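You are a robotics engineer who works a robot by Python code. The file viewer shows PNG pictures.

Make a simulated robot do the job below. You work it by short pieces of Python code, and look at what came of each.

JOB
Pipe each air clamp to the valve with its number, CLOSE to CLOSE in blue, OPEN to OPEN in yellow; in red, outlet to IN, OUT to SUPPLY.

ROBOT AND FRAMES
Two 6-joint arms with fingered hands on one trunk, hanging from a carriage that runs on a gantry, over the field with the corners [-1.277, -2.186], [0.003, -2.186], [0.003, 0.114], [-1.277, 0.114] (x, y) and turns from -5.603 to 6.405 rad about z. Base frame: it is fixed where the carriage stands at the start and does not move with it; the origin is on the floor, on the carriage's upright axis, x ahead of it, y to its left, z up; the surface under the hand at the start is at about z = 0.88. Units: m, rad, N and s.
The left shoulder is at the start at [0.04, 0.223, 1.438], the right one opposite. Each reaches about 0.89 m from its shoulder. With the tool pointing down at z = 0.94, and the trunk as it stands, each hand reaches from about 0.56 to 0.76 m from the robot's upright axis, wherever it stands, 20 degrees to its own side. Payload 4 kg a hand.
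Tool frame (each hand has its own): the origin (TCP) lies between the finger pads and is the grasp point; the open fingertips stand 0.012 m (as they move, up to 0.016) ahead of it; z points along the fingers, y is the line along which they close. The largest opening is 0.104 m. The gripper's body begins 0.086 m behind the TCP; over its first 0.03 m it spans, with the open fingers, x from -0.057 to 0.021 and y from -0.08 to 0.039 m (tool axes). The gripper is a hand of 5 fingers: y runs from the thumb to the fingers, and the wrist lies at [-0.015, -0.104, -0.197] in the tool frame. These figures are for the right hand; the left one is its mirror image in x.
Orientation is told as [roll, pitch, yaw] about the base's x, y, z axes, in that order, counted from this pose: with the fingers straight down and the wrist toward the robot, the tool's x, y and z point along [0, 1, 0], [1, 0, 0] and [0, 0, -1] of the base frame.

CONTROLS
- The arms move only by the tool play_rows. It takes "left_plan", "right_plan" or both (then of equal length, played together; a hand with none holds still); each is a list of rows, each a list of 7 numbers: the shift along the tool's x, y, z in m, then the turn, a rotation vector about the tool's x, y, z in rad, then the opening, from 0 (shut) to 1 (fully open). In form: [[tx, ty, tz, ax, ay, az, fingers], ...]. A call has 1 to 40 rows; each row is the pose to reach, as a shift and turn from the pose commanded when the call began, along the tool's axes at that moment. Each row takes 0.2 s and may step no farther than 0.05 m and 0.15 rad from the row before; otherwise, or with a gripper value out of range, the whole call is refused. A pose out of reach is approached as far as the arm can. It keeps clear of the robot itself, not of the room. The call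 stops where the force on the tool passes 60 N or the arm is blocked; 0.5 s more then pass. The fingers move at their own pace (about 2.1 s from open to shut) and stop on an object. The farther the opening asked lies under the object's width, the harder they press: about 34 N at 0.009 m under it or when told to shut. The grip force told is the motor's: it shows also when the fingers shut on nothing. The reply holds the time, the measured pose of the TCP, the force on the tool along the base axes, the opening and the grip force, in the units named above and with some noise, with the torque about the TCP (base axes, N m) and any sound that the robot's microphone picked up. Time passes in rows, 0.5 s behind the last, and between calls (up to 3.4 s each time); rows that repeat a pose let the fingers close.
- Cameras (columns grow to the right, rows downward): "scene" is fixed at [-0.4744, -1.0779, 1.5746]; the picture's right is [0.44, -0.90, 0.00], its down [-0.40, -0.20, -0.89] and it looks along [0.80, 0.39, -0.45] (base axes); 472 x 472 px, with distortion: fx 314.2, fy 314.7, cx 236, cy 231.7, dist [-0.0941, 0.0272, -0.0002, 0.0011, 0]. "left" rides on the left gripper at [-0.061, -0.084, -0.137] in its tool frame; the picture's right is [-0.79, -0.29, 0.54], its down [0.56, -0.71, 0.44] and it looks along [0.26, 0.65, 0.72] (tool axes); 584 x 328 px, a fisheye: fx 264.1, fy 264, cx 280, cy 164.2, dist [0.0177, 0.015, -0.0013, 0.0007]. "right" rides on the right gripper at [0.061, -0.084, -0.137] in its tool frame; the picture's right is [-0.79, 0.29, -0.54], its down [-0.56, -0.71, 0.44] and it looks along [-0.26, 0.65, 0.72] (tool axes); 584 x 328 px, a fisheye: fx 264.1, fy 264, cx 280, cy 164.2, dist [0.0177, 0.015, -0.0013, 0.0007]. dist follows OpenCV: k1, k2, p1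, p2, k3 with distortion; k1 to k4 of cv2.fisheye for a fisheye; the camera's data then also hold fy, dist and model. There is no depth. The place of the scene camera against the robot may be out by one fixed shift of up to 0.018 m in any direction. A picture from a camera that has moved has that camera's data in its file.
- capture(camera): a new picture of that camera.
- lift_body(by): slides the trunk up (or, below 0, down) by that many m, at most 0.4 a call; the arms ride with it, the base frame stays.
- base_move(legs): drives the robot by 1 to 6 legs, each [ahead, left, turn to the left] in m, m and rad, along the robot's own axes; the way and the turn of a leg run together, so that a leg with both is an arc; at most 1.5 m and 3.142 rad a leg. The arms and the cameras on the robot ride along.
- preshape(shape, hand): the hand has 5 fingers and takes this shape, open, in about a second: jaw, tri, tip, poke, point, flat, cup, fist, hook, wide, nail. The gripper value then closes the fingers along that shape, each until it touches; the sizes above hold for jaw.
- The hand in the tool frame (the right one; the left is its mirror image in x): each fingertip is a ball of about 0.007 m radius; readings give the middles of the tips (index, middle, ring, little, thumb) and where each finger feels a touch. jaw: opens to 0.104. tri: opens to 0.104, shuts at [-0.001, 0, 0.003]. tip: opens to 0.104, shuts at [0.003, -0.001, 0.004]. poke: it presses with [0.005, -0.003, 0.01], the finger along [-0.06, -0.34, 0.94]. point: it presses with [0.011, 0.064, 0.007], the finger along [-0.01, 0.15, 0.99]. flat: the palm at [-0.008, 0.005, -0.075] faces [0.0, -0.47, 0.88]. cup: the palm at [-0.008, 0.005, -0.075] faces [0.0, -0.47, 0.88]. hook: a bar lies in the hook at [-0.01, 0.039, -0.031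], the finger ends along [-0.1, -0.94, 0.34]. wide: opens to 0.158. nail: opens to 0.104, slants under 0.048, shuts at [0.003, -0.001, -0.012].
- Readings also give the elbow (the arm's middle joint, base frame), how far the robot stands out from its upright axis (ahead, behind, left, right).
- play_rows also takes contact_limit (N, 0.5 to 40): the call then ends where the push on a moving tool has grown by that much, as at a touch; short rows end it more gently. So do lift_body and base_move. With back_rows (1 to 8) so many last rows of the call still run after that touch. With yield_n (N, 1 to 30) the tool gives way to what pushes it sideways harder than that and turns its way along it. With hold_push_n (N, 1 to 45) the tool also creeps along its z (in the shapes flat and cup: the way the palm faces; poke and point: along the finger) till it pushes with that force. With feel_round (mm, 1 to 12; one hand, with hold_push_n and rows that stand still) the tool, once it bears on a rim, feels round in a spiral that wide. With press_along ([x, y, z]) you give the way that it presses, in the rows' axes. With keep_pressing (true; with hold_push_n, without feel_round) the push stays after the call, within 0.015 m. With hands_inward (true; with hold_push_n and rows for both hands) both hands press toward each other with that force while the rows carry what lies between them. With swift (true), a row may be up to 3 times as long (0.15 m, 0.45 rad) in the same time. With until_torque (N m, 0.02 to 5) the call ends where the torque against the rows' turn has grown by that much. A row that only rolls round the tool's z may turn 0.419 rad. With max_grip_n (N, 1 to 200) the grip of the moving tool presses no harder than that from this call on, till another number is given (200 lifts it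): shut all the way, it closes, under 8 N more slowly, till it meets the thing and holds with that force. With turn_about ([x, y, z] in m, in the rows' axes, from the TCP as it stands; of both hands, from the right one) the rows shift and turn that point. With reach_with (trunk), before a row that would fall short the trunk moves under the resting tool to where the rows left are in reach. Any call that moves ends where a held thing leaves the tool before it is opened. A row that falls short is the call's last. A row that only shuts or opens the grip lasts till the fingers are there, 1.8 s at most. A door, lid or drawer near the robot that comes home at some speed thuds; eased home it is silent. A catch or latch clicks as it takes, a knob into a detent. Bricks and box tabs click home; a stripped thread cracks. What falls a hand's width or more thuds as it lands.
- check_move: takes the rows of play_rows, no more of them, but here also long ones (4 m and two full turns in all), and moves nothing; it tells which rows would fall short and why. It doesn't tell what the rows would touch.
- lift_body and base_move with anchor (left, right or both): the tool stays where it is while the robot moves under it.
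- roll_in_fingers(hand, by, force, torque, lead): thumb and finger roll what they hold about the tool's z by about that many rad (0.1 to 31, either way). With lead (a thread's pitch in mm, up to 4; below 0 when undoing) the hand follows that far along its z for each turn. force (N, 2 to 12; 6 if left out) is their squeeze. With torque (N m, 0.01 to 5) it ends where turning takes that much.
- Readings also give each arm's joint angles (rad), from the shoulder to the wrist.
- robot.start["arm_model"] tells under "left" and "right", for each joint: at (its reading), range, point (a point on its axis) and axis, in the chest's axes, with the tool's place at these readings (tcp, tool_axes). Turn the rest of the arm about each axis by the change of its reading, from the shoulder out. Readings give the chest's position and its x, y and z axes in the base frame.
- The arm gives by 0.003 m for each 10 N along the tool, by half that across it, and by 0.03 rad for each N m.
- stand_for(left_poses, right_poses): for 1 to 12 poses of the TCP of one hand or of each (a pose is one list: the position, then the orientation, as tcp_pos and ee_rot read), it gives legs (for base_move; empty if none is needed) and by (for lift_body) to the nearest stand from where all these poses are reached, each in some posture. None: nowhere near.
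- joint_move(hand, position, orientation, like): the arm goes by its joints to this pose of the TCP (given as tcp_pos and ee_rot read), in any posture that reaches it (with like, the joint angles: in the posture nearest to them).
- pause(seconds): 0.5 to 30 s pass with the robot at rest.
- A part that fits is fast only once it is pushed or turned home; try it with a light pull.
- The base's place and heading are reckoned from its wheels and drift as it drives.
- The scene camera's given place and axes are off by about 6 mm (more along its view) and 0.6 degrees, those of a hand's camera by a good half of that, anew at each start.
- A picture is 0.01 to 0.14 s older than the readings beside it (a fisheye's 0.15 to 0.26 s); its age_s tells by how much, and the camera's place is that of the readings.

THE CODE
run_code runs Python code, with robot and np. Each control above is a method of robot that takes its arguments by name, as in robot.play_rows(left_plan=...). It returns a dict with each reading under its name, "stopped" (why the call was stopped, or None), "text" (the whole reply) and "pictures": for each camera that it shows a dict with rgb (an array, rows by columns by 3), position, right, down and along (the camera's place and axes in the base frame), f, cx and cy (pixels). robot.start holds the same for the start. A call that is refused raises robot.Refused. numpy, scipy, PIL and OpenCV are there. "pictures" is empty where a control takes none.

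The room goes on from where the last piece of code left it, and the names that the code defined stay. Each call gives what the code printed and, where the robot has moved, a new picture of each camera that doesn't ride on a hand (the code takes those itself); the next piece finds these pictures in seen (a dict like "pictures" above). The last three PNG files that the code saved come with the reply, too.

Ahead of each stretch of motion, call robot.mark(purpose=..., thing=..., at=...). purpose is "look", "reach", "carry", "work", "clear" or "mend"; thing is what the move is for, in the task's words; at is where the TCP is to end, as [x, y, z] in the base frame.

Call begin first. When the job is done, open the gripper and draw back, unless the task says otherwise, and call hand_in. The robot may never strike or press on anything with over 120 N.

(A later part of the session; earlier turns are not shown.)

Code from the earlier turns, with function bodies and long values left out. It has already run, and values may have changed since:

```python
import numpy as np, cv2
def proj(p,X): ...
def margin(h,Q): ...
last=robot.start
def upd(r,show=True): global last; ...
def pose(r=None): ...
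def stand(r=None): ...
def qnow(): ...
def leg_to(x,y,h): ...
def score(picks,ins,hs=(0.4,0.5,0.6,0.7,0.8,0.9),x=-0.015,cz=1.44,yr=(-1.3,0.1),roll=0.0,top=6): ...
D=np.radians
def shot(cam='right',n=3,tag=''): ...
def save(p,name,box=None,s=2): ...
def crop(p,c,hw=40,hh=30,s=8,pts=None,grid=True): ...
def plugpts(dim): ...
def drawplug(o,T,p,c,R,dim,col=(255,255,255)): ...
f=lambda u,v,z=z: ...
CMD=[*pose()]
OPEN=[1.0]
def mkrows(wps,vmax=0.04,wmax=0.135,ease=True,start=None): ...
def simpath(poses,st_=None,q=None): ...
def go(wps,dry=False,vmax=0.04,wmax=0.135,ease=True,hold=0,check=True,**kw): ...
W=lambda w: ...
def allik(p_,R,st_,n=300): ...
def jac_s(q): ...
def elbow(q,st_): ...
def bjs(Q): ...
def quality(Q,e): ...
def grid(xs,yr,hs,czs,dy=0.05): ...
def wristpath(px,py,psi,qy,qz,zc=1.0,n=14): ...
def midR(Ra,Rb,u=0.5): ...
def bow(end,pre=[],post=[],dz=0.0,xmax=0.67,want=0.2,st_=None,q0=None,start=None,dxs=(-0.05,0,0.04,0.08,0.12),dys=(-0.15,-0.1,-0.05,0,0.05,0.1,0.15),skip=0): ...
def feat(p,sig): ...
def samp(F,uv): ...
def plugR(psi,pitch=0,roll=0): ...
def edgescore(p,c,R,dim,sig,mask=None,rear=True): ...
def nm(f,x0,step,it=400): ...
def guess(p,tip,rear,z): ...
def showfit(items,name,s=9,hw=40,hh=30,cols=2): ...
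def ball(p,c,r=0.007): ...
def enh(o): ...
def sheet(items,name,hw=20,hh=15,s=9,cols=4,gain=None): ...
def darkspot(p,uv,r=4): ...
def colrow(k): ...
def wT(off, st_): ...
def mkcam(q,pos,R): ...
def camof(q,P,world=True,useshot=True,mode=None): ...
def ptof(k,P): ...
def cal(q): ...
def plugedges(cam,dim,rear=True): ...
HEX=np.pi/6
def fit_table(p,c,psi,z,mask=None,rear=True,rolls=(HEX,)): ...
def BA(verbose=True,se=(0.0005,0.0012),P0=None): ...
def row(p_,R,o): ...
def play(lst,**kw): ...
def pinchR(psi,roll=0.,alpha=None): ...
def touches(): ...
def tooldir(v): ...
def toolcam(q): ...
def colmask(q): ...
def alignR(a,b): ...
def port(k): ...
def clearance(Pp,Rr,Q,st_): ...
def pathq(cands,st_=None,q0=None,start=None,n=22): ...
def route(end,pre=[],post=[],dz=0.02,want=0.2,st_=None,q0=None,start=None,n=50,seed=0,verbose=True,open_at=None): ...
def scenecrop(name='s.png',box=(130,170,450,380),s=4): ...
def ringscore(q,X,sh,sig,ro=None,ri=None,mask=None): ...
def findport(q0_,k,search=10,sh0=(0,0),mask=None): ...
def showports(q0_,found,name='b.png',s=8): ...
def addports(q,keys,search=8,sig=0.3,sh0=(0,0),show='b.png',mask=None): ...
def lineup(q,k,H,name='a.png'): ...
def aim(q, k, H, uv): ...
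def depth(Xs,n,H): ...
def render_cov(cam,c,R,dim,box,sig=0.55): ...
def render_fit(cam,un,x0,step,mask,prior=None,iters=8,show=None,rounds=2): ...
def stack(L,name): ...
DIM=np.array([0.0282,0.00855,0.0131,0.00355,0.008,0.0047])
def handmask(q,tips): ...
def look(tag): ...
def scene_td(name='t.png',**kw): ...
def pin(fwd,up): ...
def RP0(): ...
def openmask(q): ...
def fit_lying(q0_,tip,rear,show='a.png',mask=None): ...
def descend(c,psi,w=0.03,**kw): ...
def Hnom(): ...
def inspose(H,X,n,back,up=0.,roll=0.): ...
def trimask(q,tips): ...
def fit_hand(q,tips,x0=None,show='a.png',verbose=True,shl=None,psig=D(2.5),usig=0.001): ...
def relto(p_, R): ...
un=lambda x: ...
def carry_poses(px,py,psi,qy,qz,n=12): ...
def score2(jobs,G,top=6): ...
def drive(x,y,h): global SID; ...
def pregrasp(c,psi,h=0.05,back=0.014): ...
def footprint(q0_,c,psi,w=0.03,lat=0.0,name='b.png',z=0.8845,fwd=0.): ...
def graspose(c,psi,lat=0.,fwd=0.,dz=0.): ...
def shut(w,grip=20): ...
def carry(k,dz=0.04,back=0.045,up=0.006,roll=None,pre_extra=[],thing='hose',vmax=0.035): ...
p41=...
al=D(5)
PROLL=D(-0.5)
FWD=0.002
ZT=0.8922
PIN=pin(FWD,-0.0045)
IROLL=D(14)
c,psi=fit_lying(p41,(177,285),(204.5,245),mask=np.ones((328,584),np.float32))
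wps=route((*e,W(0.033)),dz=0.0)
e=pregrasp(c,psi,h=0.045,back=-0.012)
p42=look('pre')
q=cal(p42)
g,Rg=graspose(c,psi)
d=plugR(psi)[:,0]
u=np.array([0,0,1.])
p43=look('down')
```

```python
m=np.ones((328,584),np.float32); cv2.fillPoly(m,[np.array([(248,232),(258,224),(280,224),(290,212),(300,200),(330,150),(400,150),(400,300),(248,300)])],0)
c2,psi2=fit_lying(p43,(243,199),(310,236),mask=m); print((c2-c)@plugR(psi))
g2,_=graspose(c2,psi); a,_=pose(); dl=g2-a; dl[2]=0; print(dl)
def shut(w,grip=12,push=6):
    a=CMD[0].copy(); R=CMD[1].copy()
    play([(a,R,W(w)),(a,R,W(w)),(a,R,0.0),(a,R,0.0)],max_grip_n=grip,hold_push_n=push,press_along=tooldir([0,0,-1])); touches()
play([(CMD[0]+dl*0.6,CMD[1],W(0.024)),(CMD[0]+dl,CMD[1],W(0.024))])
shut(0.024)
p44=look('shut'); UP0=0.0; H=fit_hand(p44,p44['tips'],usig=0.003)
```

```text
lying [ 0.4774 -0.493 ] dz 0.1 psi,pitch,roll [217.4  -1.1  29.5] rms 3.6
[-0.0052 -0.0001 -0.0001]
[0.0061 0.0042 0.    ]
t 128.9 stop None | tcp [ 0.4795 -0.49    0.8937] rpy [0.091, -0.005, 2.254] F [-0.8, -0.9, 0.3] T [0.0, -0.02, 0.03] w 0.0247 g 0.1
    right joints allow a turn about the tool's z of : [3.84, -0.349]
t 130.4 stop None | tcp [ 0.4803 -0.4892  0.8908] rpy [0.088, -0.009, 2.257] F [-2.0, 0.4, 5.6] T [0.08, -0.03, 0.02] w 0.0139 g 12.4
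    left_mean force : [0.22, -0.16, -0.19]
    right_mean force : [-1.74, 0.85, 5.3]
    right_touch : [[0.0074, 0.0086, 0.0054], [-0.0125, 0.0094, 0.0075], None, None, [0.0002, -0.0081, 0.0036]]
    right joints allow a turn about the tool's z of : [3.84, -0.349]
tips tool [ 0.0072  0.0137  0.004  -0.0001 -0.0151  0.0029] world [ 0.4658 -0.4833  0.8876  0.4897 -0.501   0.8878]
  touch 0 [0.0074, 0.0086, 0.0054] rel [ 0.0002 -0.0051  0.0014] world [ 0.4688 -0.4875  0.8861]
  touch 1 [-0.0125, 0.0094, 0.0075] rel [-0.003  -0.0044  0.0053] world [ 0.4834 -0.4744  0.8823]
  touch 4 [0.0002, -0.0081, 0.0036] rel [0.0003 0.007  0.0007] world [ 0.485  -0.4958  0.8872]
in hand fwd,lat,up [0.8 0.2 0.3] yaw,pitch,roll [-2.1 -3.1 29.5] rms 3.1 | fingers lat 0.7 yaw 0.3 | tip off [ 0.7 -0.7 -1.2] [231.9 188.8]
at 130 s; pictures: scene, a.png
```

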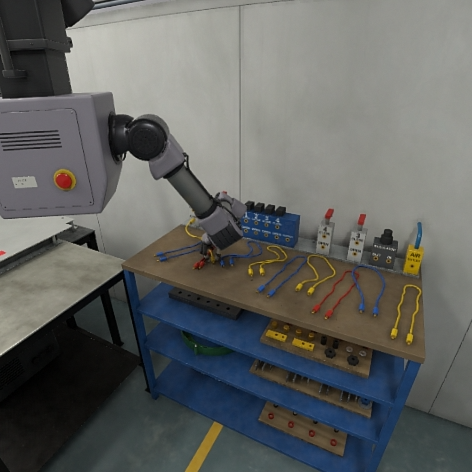

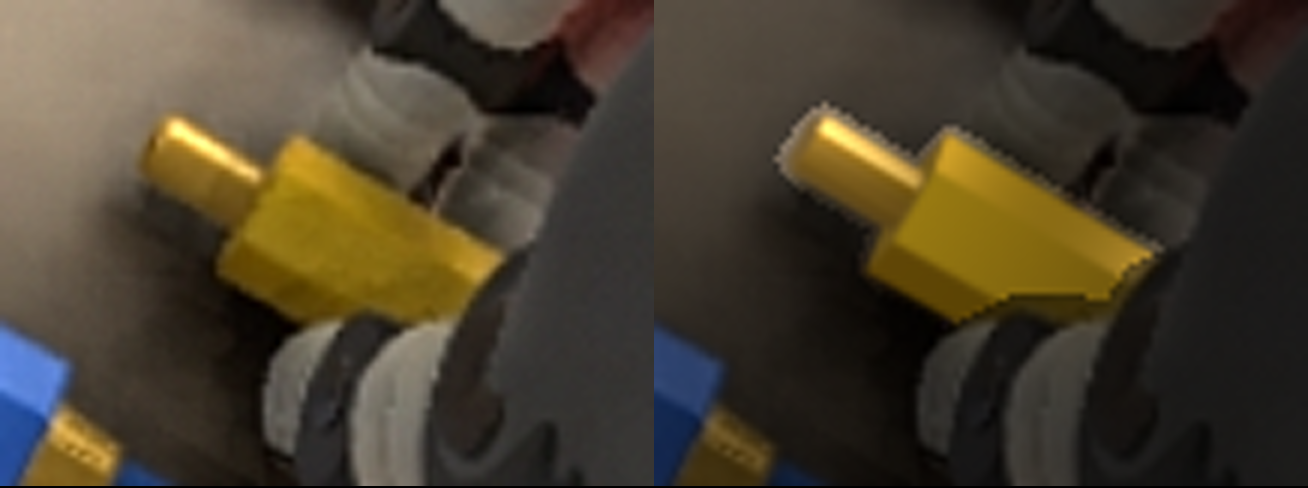

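```python
a=CMD[0].copy(); R=CMD[1].copy()
robot.mark(purpose='carry',thing='yellow hose',at=[float(v) for v in a+[0,0,0.05]])
play([(a+[0,0,dz],R,0.0) for dz in (0.005,0.013,0.025,0.038,0.047,0.05)]); touches()
p45=look('lift'); H=fit_hand(p45,p45['tips'],usig=0.003); save(p45,'r2.png')
```

```text
t 132.1 stop None | tcp [ 0.479  -0.4897  0.9407] rpy [0.091, -0.004, 2.254] F [-0.1, 0.2, 0.7] T [-0.01, 0.01, -0.01] w 0.0126 g 12.4
    right_touch : [[0.0072, 0.0094, 0.0045], [-0.0101, 0.0089, 0.0019], None, None, [-0.0017, -0.0074, 0.0031]]
    right joints allow a turn about the tool's z of : [3.665, -0.349]
tips tool [ 0.0072  0.0137  0.004   0.0003 -0.0124  0.0036] world [ 0.4645 -0.4838  0.9374  0.4863 -0.4997  0.9371]
  touch 0 [0.0072, 0.0094, 0.0045] rel [ 0.     -0.0043  0.0005] world [ 0.4672 -0.4872  0.9369]
  touch 1 [-0.0101, 0.0089, 0.0019] rel [-0.0006 -0.0049 -0.0003] world [ 0.481  -0.4765  0.9379]
  touch 4 [-0.0017, -0.0074, 0.0031] rel [-0.002   0.005  -0.0005] world [ 0.4848 -0.4945  0.9374]
in hand fwd,lat,up [ 0.6 -0.7  0.2] yaw,pitch,roll [ 0.8 -2.4 26.9] rms 4.0 | fingers lat -0.7 yaw 0.3 | tip off [ 0.6 -0.3 -1. ] [232.  189.3]
at 132 s; pictures: scene, a.png, r2.png
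```

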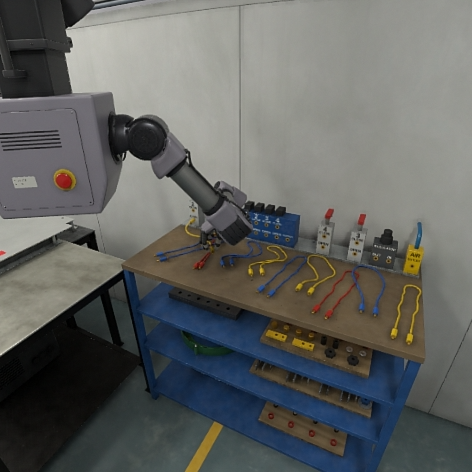

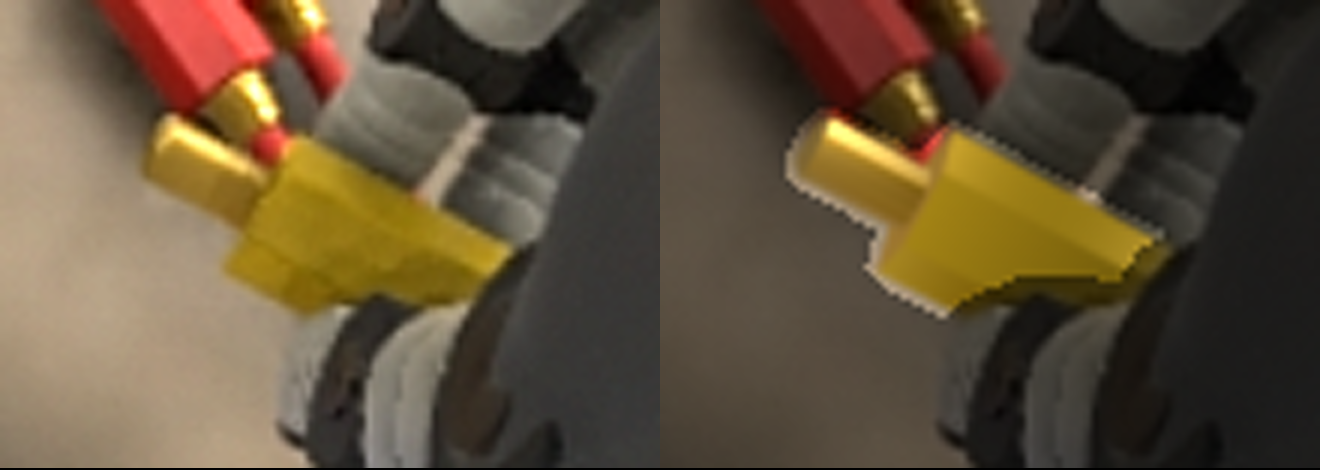

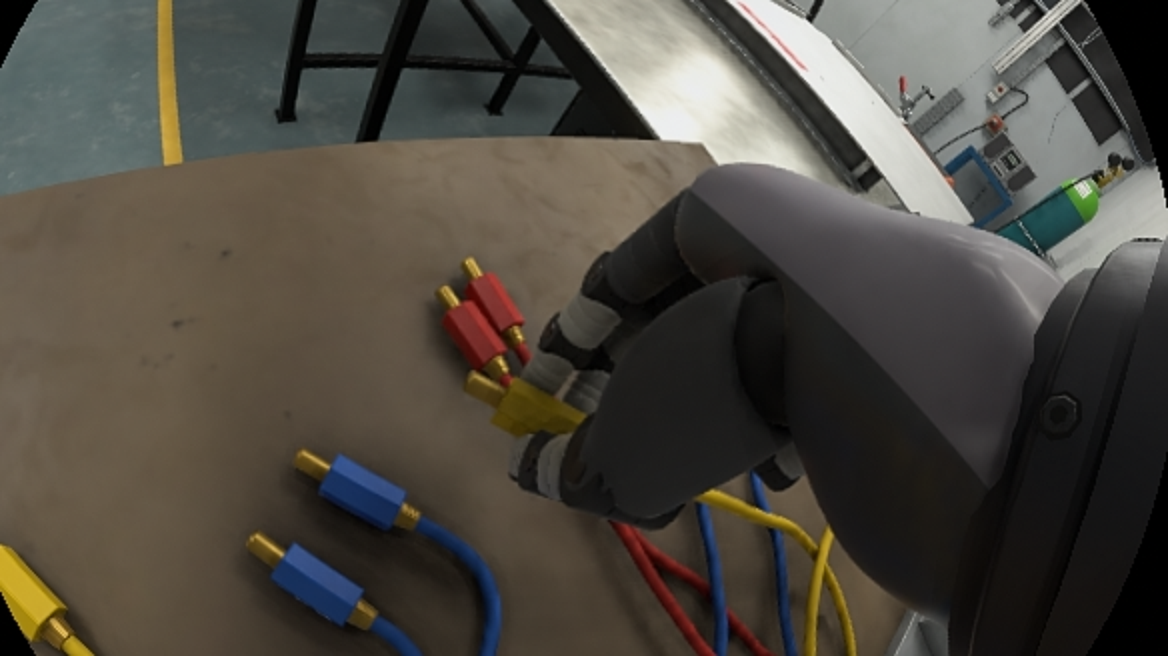

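```python
def carry(k,dz=0.04,back=0.062,up=0.006,roll=None,lift=True,pre_extra=[],thing='hose',vmax=0.035,dry=False):
    X,n=port(k); e=inspose(Hnom(),X,n,back,up,roll=IROLL if roll is None else roll); a=CMD[0].copy(); R=CMD[1].copy()
    pre=([(a+[0,0,0.012],R,0.0),(a+[0.003,0,0.04],midR(R,e[1],0.03),0.0)] if lift else [])+pre_extra
    wps=route((*e,0.0),pre=pre,dz=dz)
    if dry: go(wps,vmax=vmax,wmax=0.14,dry=True); return wps
    robot.mark(purpose='carry',thing=thing,at=[float(v) for v in e[0]])
    go(wps,vmax=vmax,wmax=0.14,hold=2); touches()
    q=look(k); save(q,'r2.png'); return q
p46=carry('v2O',dz=0.05,lift=False,thing='yellow hose')
if last['stopped'] is None: H=fit_hand(p46,p46['tips'])
scenecrop(box=(130,150,310,300),s=6);
```

```text
route [ 0.02 -0.   -0.06 -0.01  0.02  0.03] q min 0.21 len 0.20 rows 30 clear 0.029
rows 29 max err 0.0000 min margin 0.26 max dq 0.23 end q [ 0.1   0.5   1.49  0.11 -1.75  2.11]
t 138.3 stop None | tcp [ 0.6227 -0.5852  0.9362] rpy [0.095, 0.238, -1.567] F [-0.5, 0.6, -0.2] T [-0.03, -0.01, 0.03] w 0.0127 g 12.0
    left_mean force : [0.15, 0.32, 0.13]
    right_mean force : [-0.43, -0.3, -0.51]
    right_touch : [[0.0047, 0.0101, 0.0056], [-0.0101, 0.0085, 0.0024], None, None, [0.0011, -0.0063, 0.0041]]
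    right joints allow a turn about the tool's z of : [0.873, -1.92]
tips tool [ 0.007   0.0127  0.0045  0.0001 -0.0102  0.002 ] world [ 0.6301 -0.5966  0.9295  0.6229 -0.5748  0.9367]
  touch 0 [0.0047, 0.0101, 0.0056] rel [-0.0023 -0.0026  0.0011] world [ 0.6279 -0.5938  0.9288]
  touch 1 [-0.0101, 0.0085, 0.0024] rel [-0.0006 -0.0053  0.0002] world [ 0.6129 -0.5927  0.9309]
  touch 4 [0.0011, -0.0063, 0.0041] rel [0.001  0.0039 0.0021] world [ 0.6242 -0.5781  0.9338]
in hand fwd,lat,up [ 3.  -1.7 -0.2] yaw,pitch,roll [ 4.3  1.9 30.7] rms 8.1 | fingers lat -1.5 yaw 3.8 | tip off [2.9 0.3 0.7] [229.3 187.1]
at 143 s; pictures: scene, r2.png, a.png, s.png
```

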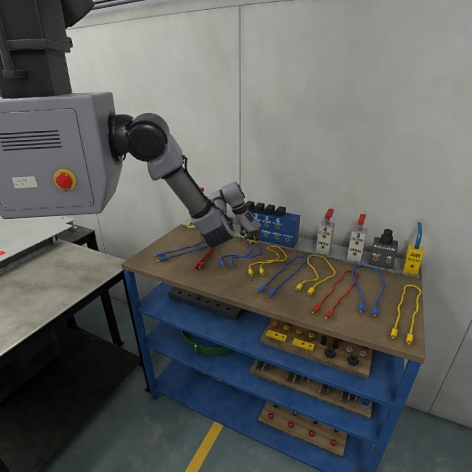

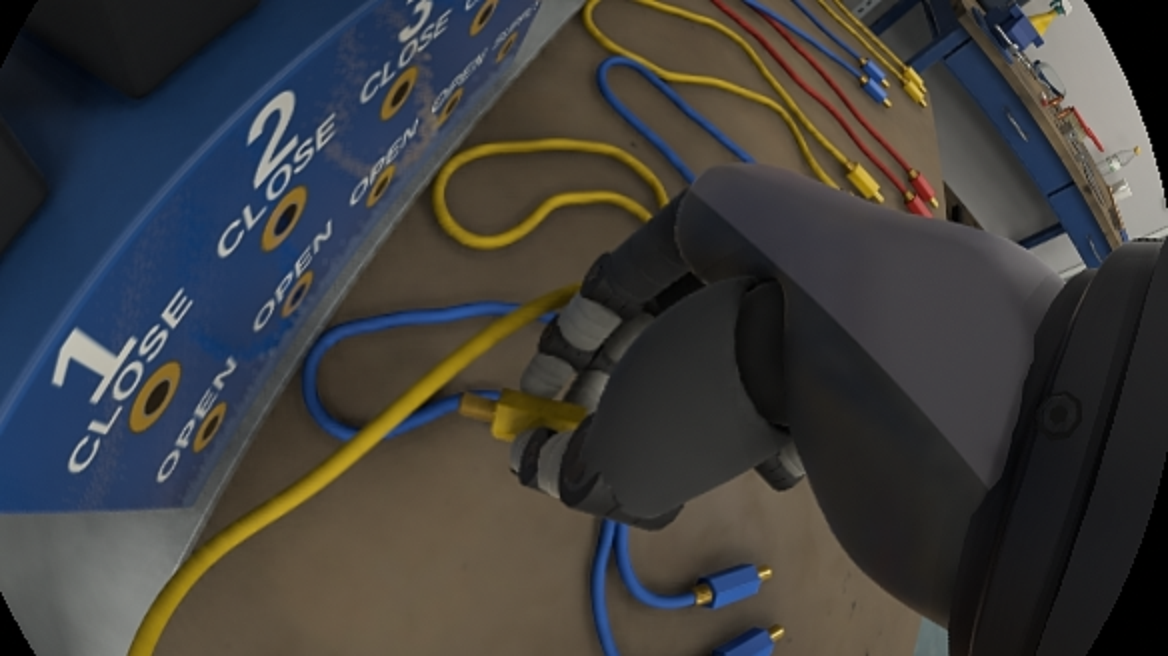

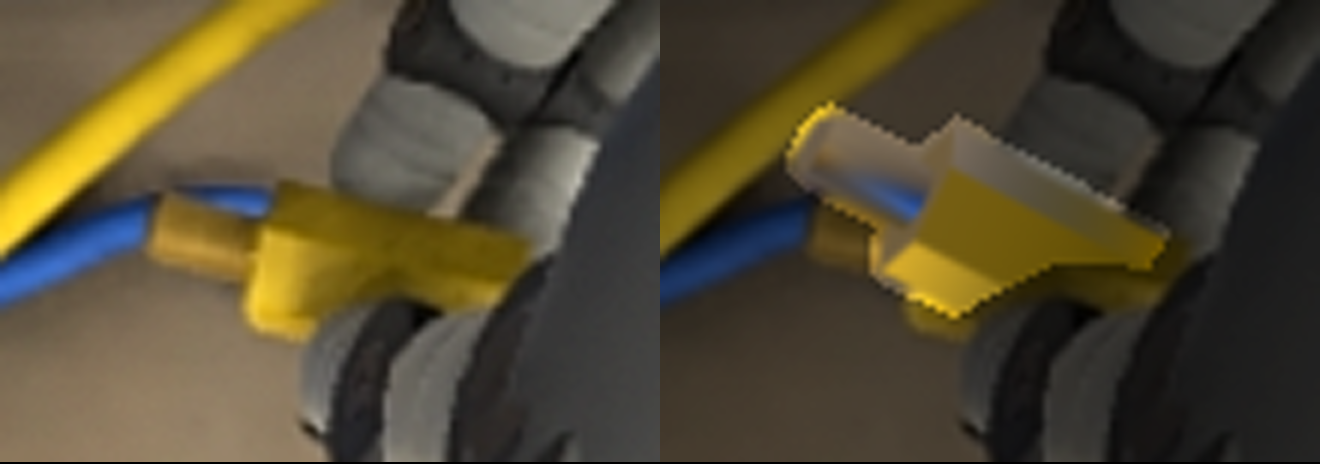

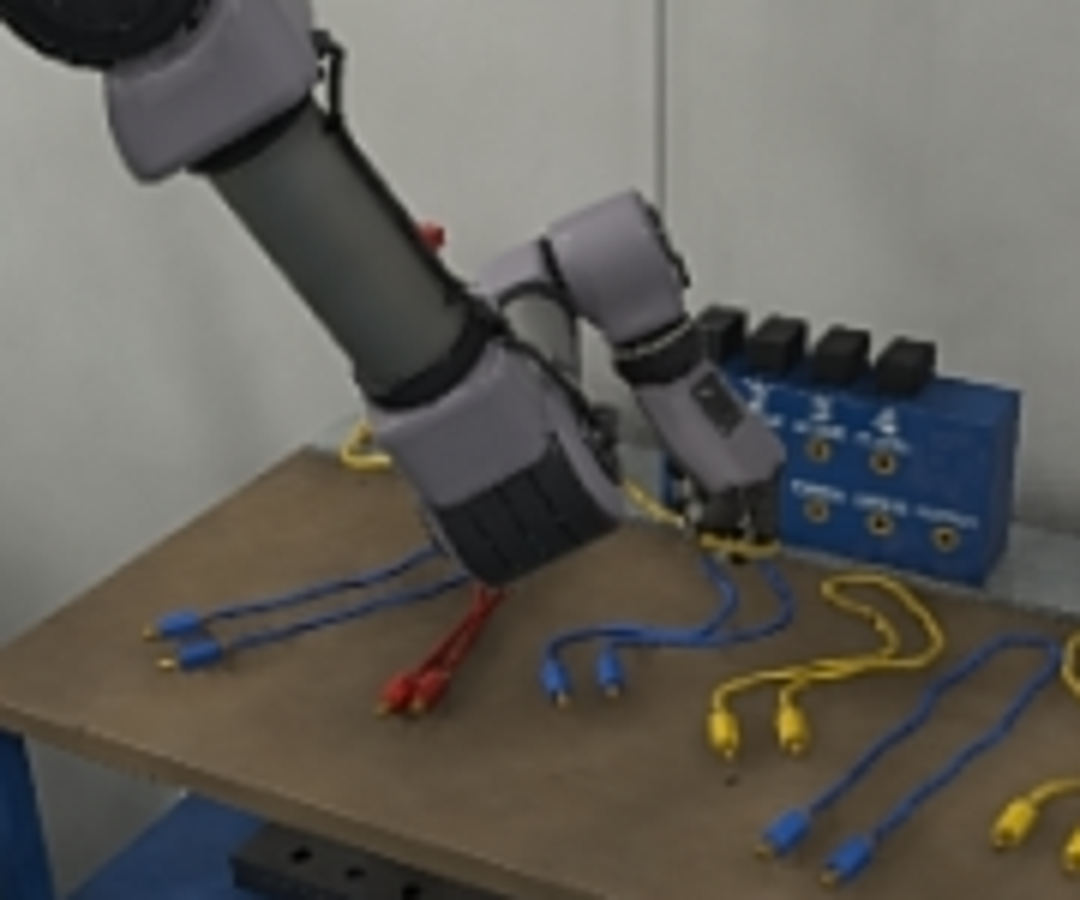

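```python
import inspect
names=[n for n in ['pose','stand','upd','drive','gripR','plugR','midR','route','go','play','tooldir','relto','look','shot','save','scenecrop','cal','toolcam','camof','pregrasp','fit_lying','footprint','graspose','shut','carry','Hnom','fit_hand','render_fit','trimask','port','addports','BA','aim','inspose','depth','score2','grid']]
p47=look('p47')
s=robot.capture(camera='scene')
from PIL import Image
Image.fromarray(s['pictures']['scene']['rgb']).resize((1416,1416),Image.LANCZOS).save('s.png')
```

```text
pose (r=None)
stand (r=None)
upd (r, show=True)
drive (x, y, h)
gripR (psi, alpha, roll=0.0, h='right')
plugR (psi, pitch=0, roll=0)
midR (Ra, Rb, u=0.5)
route (end, pre=[], post=[], dz=0.02, want=0.2, st_=None, q0=None, start=None, n=50, seed=0, verbose=True, open_at=None)
go (wps, dry=False, vmax=0.04, wmax=0.135, ease=True, hold=0, check=True, **kw)
play (lst, **kw)
tooldir (v)
relto (p_, R)
look (tag)
shot (cam='right', n=3, tag='')
save (p, name, box=None, s=2)
scenecrop (name='s.png', box=(130, 170, 450, 380), s=4)
cal (q)
toolcam (q)
camof (q, P, world=True, useshot=True, mode=None)
pregrasp (c, psi, h=0.05, back=0.014)
fit_lying (q0_, tip, rear, show='a.png', mask=None)
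footprint (q0_, c, psi, w=0.03, lat=0.0, name='b.png', z=0.8845, fwd=0.0)
graspose (c, psi, lat=0.0, fwd=0.0, dz=0.0)
shut (w, grip=12, push=6)
carry (k, dz=0.04, back=0.062, up=0.006, roll=None, lift=True, pre_extra=[], thing='hose', vmax=0.035, dry=False)
Hnom ()
render_fit (cam, un, x0, step, mask, prior=None, iters=8, show=None, rounds=2)
trimask (q, tips)
port (k)
addports (q, keys, search=8, sig=0.3, sh0=(0, 0), show='b.png', mask=None)
BA (verbose=True, se=(0.0005, 0.0012), P0=None)
aim (q, k, H, uv)
inspose (H, X, n, back, up=0.0, roll=0.0)
depth (Xs, n, H)
score2 (jobs, G, top=6)
grid (xs, yr, hs, czs, dy=0.05)
at 147 s; pictures: s.png
```

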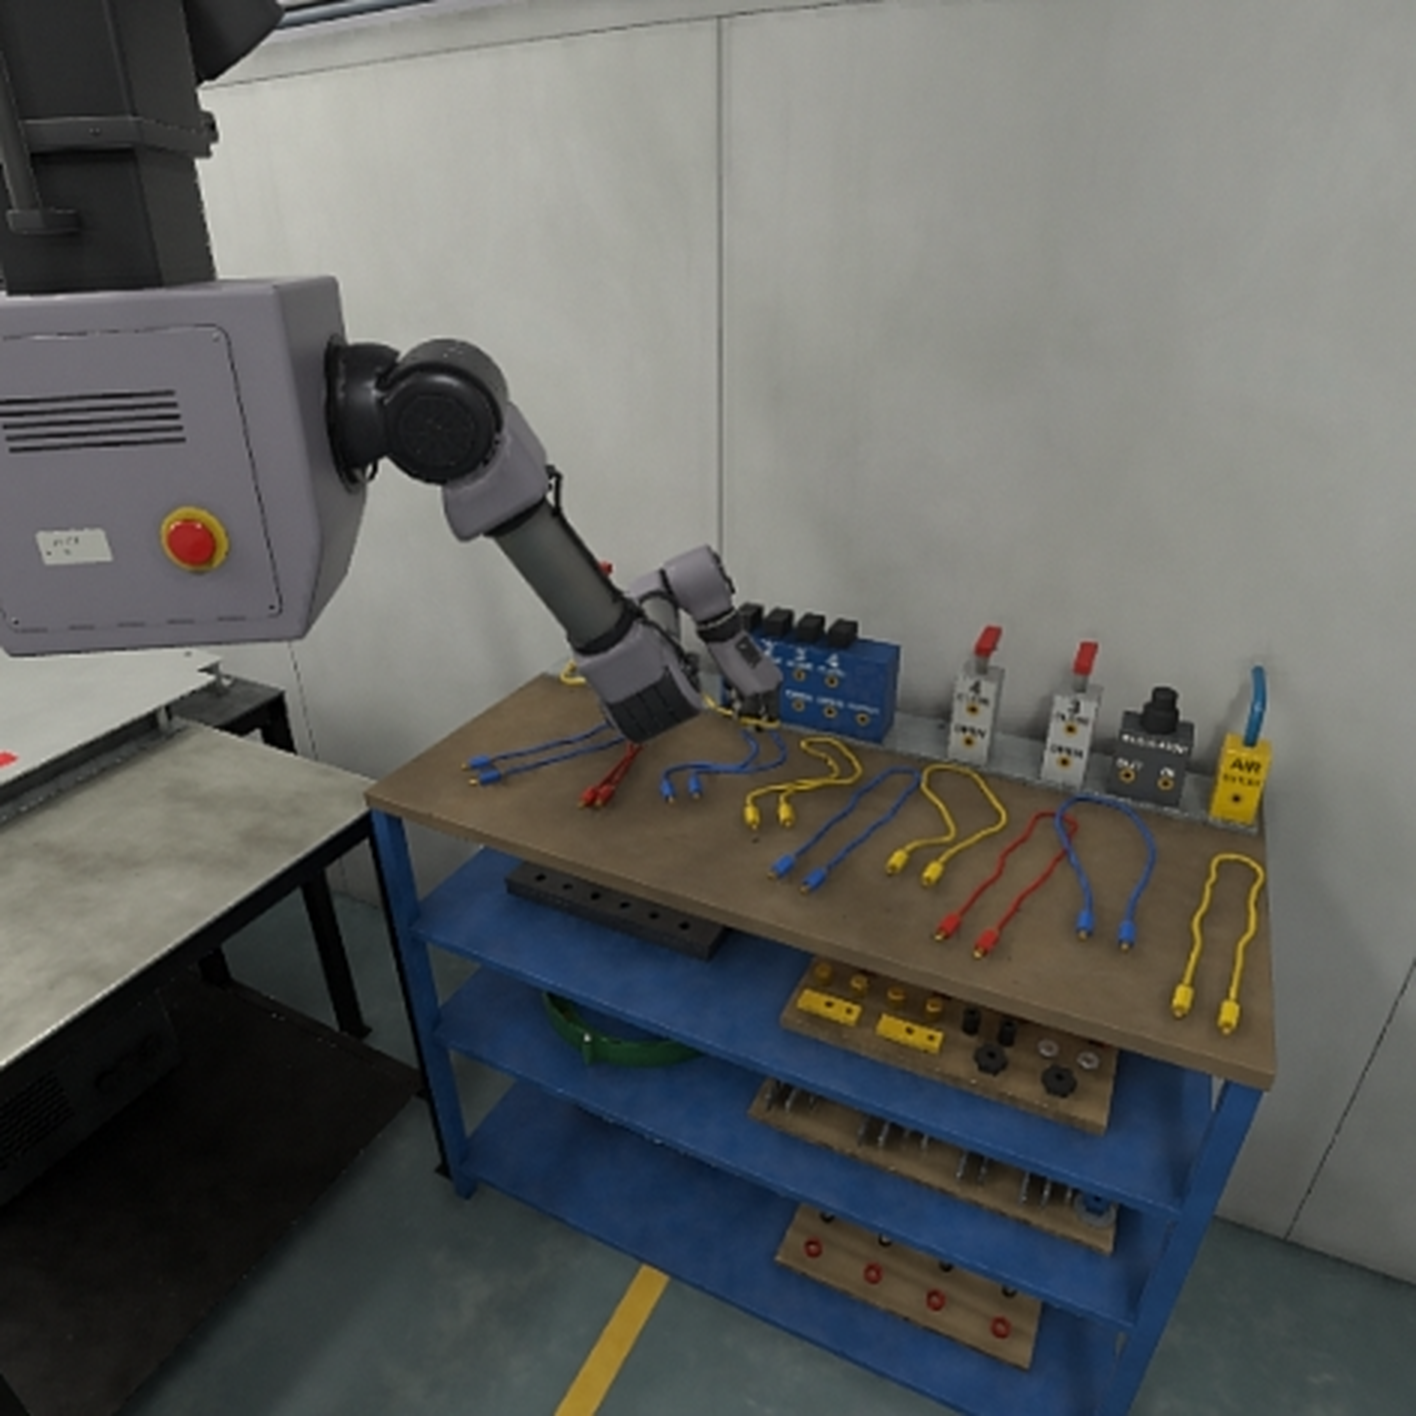

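```python
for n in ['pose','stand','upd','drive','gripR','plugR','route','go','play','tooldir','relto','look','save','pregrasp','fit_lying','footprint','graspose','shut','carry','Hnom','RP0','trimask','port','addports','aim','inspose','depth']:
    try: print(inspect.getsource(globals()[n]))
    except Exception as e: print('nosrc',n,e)
save(p47,'a.png',None,2.5)
scenecrop('s.png',box=(170,180,310,290),s=9)
```

```text
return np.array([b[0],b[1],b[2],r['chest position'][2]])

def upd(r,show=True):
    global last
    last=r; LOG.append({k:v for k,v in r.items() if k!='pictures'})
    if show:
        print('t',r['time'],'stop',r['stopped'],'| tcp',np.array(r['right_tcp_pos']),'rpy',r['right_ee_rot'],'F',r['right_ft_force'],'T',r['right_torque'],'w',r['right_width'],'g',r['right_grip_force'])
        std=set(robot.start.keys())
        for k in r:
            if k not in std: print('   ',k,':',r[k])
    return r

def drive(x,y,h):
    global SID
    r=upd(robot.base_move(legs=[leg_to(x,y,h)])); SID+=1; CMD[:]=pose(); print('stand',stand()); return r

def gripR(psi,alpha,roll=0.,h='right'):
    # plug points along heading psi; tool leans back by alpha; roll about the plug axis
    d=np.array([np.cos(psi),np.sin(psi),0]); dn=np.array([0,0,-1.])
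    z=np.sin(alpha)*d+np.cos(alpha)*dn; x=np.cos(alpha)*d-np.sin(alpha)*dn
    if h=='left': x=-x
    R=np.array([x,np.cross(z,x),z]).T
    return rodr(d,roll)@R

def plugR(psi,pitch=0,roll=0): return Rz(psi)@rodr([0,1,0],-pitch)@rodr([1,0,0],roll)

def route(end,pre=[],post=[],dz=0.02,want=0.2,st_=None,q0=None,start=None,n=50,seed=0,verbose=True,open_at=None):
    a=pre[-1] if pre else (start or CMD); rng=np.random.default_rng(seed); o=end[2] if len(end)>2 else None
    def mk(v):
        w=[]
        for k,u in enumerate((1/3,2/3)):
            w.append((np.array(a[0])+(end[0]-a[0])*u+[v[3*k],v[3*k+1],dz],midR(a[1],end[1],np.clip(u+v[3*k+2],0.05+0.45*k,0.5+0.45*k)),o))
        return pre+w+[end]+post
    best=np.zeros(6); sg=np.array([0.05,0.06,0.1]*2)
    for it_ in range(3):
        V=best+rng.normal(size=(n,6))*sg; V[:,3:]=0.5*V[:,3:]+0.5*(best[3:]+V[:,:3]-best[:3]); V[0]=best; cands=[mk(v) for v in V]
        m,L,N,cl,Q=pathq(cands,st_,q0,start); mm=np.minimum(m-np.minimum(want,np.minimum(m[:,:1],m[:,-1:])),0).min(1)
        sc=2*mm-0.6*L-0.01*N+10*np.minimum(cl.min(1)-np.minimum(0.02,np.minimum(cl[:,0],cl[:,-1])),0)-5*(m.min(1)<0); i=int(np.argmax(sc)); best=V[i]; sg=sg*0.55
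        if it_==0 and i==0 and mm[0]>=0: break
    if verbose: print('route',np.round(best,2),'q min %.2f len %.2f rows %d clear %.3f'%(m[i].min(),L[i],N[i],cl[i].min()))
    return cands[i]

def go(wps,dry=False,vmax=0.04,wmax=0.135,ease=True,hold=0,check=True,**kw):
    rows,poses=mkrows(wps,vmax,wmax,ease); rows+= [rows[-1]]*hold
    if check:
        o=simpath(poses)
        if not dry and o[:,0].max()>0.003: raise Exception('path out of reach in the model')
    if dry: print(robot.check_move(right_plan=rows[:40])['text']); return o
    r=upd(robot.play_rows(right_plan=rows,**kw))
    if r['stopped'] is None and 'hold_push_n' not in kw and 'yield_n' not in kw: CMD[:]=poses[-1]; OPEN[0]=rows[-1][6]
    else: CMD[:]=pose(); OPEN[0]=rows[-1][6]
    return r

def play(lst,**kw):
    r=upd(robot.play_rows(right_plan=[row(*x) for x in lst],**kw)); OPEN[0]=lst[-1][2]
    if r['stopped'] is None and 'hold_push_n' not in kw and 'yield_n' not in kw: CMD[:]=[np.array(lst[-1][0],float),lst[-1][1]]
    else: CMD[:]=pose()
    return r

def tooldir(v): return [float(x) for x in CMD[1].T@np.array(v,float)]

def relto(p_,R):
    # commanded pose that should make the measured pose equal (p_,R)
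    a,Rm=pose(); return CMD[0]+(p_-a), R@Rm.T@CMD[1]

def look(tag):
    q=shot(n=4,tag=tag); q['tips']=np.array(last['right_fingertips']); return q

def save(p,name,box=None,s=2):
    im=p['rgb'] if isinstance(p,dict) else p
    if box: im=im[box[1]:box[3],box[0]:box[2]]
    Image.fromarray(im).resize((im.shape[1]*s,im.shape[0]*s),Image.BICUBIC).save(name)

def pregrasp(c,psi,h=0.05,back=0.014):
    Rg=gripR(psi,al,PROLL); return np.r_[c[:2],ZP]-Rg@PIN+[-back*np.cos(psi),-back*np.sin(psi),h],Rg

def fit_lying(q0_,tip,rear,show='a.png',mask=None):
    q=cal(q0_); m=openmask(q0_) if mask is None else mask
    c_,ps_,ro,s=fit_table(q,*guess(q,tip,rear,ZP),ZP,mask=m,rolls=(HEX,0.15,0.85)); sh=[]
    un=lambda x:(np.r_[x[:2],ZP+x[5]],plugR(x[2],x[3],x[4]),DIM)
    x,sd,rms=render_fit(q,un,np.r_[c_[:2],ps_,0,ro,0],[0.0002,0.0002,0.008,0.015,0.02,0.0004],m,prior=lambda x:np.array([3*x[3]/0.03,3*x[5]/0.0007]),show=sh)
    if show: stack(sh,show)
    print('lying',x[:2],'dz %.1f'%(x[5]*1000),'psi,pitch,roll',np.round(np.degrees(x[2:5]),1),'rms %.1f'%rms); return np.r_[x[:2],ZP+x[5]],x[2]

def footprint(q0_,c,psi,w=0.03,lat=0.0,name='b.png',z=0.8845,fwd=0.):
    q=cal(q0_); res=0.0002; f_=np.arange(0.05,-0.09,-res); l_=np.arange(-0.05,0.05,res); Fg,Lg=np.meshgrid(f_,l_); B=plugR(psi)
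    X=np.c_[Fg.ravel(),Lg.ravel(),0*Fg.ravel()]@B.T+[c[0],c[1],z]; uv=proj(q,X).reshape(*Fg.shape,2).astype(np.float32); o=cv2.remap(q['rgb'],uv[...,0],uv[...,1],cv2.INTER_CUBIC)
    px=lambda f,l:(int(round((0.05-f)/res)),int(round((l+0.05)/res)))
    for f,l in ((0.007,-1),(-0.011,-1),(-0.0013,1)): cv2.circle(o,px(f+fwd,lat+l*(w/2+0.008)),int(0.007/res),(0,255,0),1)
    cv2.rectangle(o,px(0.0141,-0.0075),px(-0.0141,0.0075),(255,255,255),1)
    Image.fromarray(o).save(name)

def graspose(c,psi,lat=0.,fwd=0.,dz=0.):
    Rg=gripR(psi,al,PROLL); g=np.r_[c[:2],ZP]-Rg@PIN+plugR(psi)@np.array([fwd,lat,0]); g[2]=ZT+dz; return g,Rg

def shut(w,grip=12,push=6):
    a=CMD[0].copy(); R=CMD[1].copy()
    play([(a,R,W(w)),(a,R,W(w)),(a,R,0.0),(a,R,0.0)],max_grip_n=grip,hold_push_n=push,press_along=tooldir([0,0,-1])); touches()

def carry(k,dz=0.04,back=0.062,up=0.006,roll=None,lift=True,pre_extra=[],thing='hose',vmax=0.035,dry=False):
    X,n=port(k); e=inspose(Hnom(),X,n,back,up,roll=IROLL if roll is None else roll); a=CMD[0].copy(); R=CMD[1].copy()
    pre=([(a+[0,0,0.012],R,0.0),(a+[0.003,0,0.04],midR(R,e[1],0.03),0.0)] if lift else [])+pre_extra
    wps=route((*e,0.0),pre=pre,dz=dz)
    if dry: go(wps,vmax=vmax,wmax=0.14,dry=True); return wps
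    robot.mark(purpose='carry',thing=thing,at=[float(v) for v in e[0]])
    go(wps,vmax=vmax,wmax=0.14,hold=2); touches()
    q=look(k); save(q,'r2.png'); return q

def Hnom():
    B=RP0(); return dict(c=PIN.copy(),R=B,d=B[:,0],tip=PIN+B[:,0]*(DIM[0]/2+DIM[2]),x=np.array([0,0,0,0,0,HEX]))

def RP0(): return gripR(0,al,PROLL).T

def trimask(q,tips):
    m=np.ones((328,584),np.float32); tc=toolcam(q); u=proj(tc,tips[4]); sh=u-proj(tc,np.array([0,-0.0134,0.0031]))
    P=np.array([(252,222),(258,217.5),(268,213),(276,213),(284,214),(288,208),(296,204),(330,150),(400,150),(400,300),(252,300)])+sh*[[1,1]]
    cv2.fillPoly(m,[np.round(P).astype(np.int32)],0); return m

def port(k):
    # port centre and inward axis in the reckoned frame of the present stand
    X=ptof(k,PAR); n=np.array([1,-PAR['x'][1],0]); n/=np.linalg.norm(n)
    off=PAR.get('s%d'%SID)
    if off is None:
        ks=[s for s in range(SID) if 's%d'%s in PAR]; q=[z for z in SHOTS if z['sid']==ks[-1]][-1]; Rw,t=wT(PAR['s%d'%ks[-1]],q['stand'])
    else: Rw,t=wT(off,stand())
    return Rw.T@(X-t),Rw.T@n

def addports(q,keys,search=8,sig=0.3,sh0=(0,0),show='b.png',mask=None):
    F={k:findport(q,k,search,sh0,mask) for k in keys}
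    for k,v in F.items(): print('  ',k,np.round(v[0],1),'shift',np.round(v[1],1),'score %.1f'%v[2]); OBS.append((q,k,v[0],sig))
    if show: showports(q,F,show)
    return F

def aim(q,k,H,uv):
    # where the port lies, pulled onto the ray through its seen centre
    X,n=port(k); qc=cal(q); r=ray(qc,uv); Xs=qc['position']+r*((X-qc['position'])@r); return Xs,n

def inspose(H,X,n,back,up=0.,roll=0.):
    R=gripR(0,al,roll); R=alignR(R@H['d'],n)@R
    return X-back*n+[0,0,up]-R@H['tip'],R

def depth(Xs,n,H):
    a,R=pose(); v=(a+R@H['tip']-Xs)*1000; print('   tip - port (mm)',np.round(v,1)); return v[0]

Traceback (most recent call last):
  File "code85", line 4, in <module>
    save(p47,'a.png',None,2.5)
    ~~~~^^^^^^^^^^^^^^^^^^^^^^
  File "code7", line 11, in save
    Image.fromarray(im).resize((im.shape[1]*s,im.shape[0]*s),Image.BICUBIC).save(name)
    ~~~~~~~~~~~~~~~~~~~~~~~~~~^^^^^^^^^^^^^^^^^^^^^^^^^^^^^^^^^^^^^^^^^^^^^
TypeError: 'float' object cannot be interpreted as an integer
at 147 s; pictures: none, as the robot has not moved
```

```python
save(p47,'a.png',None,3)
scenecrop('s.png',box=(170,180,310,290),s=9)
print(last['text'])
print(al,PROLL,PIN,DIM,HEX,UP0,ZT)
```

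```text
time: 138.3
left_tcp_pos: [0.2501, 0.3188, 1.3667]
left_ee_rot: [0.0, -0.002, 0.579]
left_ft_force: [0.6, 0.4, -0.7]
left_mean force: [0.15, 0.32, 0.13]
left_torque: [-0.04, 0.01, 0.03]
left_width: 0.1038
left_grip_force: 0.0
left_shape: jaw
left_fingertips: [[-0.0109, 0.0587, 0.0032], [0.0099, 0.0585, 0.0041], [0.0303, 0.0591, 0.0], [0.0551, 0.0555, -0.0183], [0.0001, -0.0589, 0.002]]
left_joint angles: [1.016, 0.457, 0.0, 1.651, 0.473, -2.011, 0.038]
left_elbow: [0.0465, 0.1262, 1.3029]
right_tcp_pos: [0.6227, -0.5852, 0.9362]
right_ee_rot: [0.095, 0.238, -1.567]
right_ft_force: [-0.5, 0.6, -0.2]
right_mean force: [-0.43, -0.3, -0.51]
right_torque: [-0.03, -0.01, 0.03]
right_width: 0.0127
right_grip_force: 12.0
right_shape: tri
right_fingertips: [[0.007, 0.0127, 0.0045], [-0.0095, 0.0138, 0.0022], [-0.027, -0.0039, -0.0658], [-0.0431, -0.0076, -0.0711], [0.0001, -0.0102, 0.002]]
right_touch: [[0.0047, 0.0101, 0.0056], [-0.0101, 0.0085, 0.0024], -, -, [0.0011, -0.0063, 0.0041]]
right_joint angles: [0.115, 0.492, 0.0, 1.485, 0.091, -1.745, 2.103]
right_elbow: [0.2874, -0.6276, 1.1399]
right joints allow a turn about the tool's z of: [0.873, -1.92]
trunk travel left (down, up): [-0.611, 0.189]
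robot x, y, heading: [-0.0097, -0.3608, 0.586]
stands out: [0.669, 0.094, 0.487, 0.589]
chest position: [-0.0119, -0.3621, 1.4386]
chest axes: [[0.8362, 0.5484, 0.0], [-0.5484, 0.8362, 0.0001], [0.0, -0.0001, 1.0]]
0.08726646259971647 -0.008726646259971648 [0.0016 0.     0.0047] [0.0282 0.0086 0.0131 0.0036 0.008  0.0047] 0.5235987755982988 0.0 0.8922
at 151 s; pictures: a.png, s.png
```

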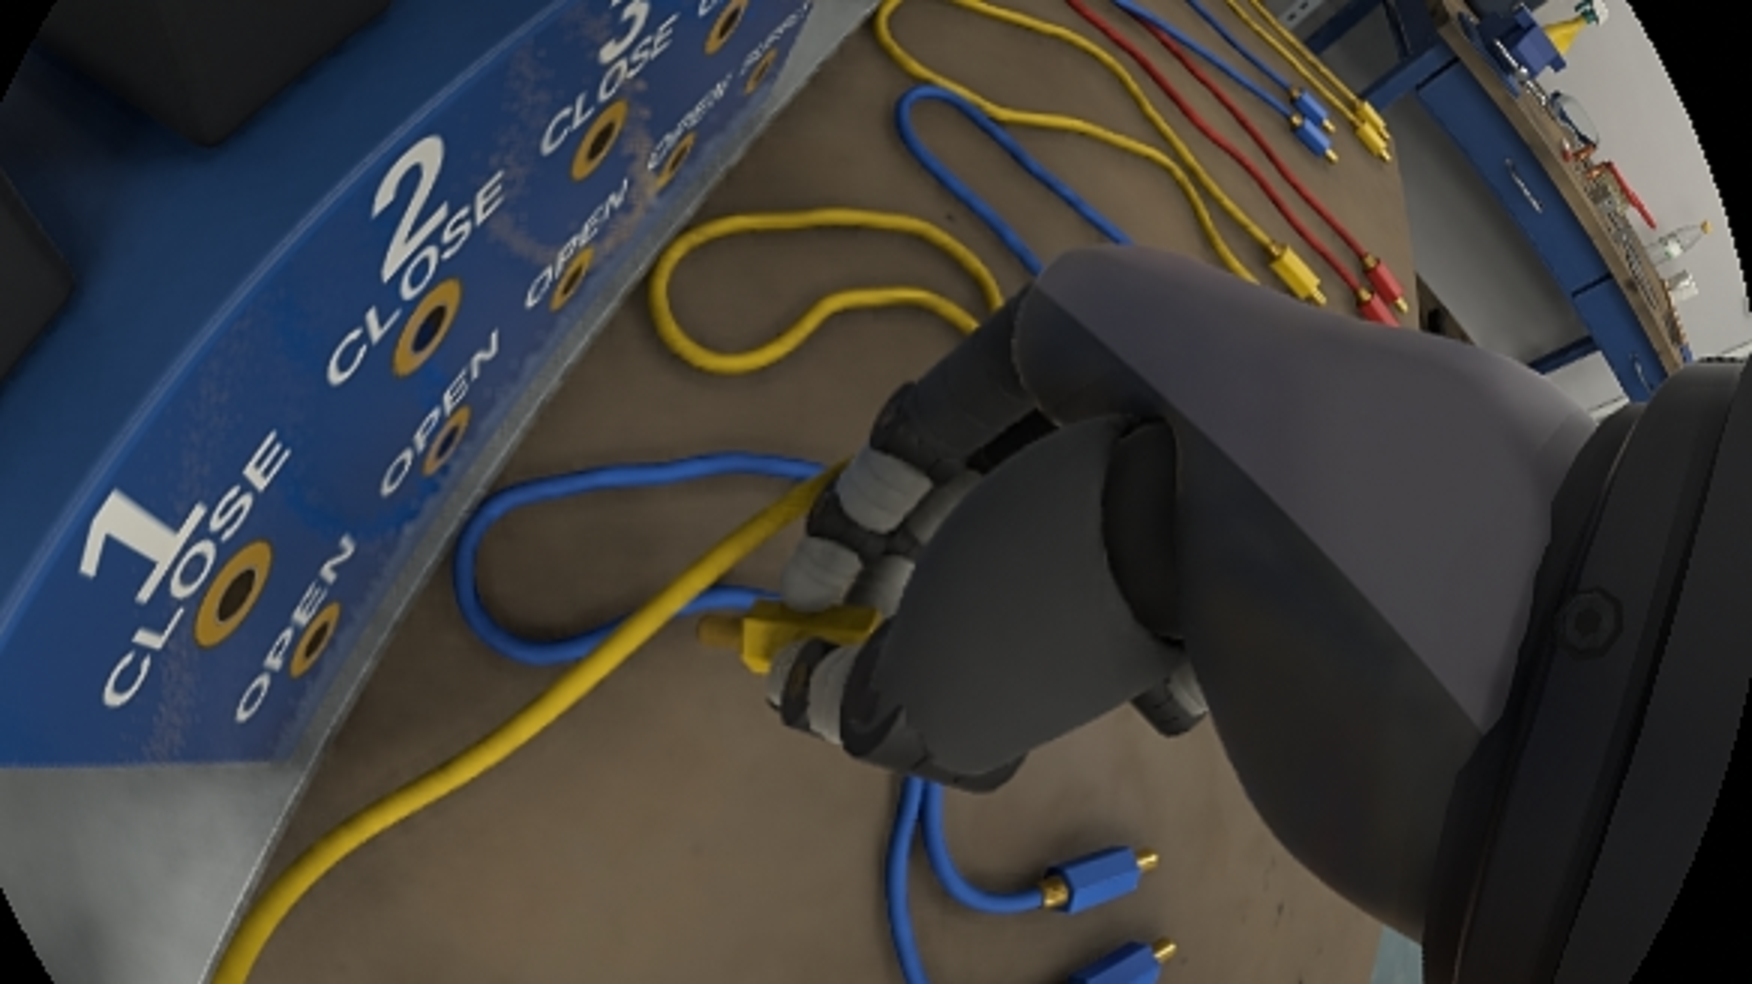

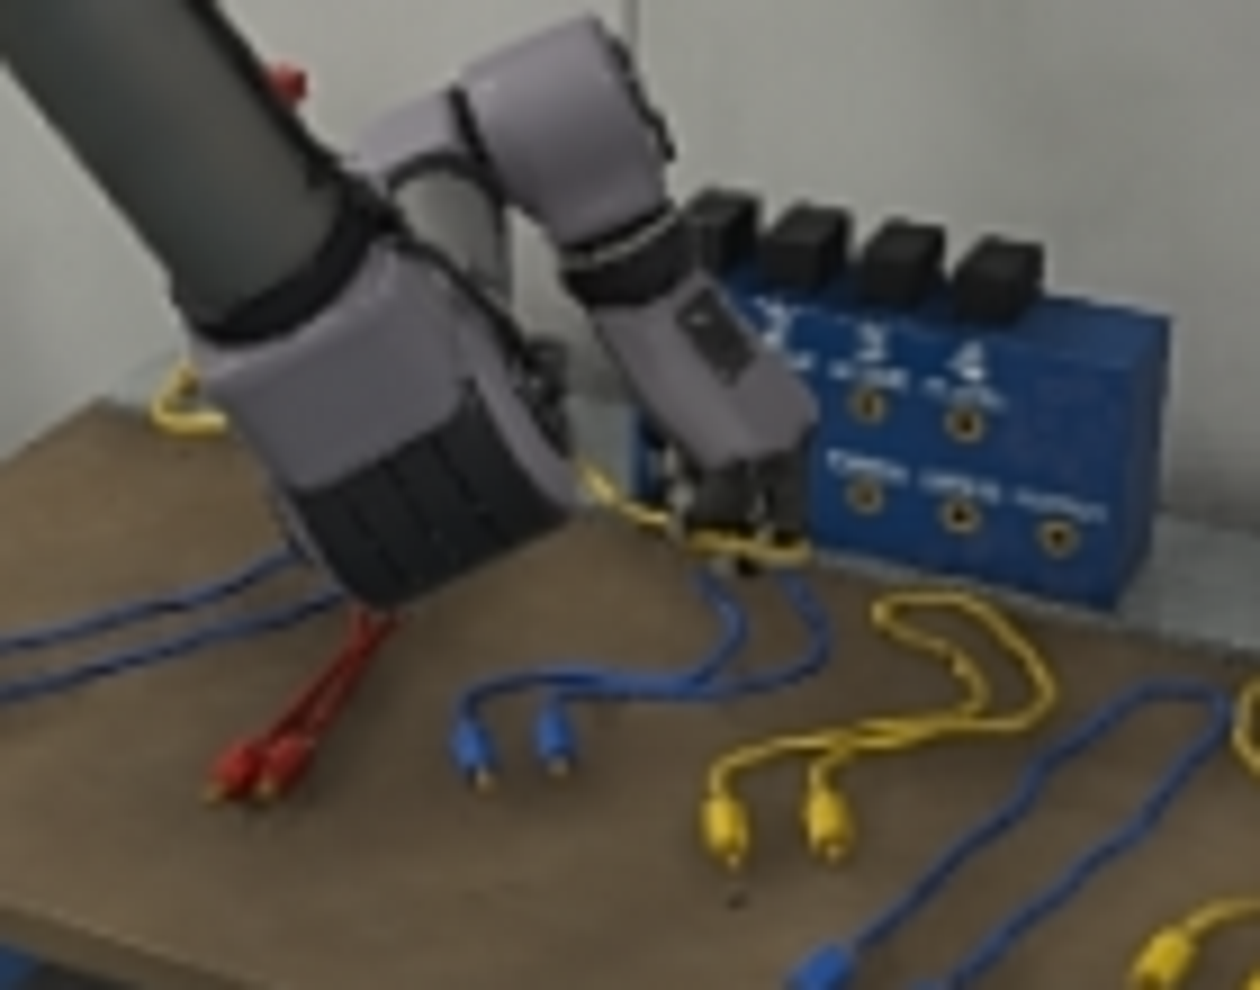

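```python
save(p47,'a.png',(205,150,325,250),10)
```

```text
at 151 s; pictures: a.png
```

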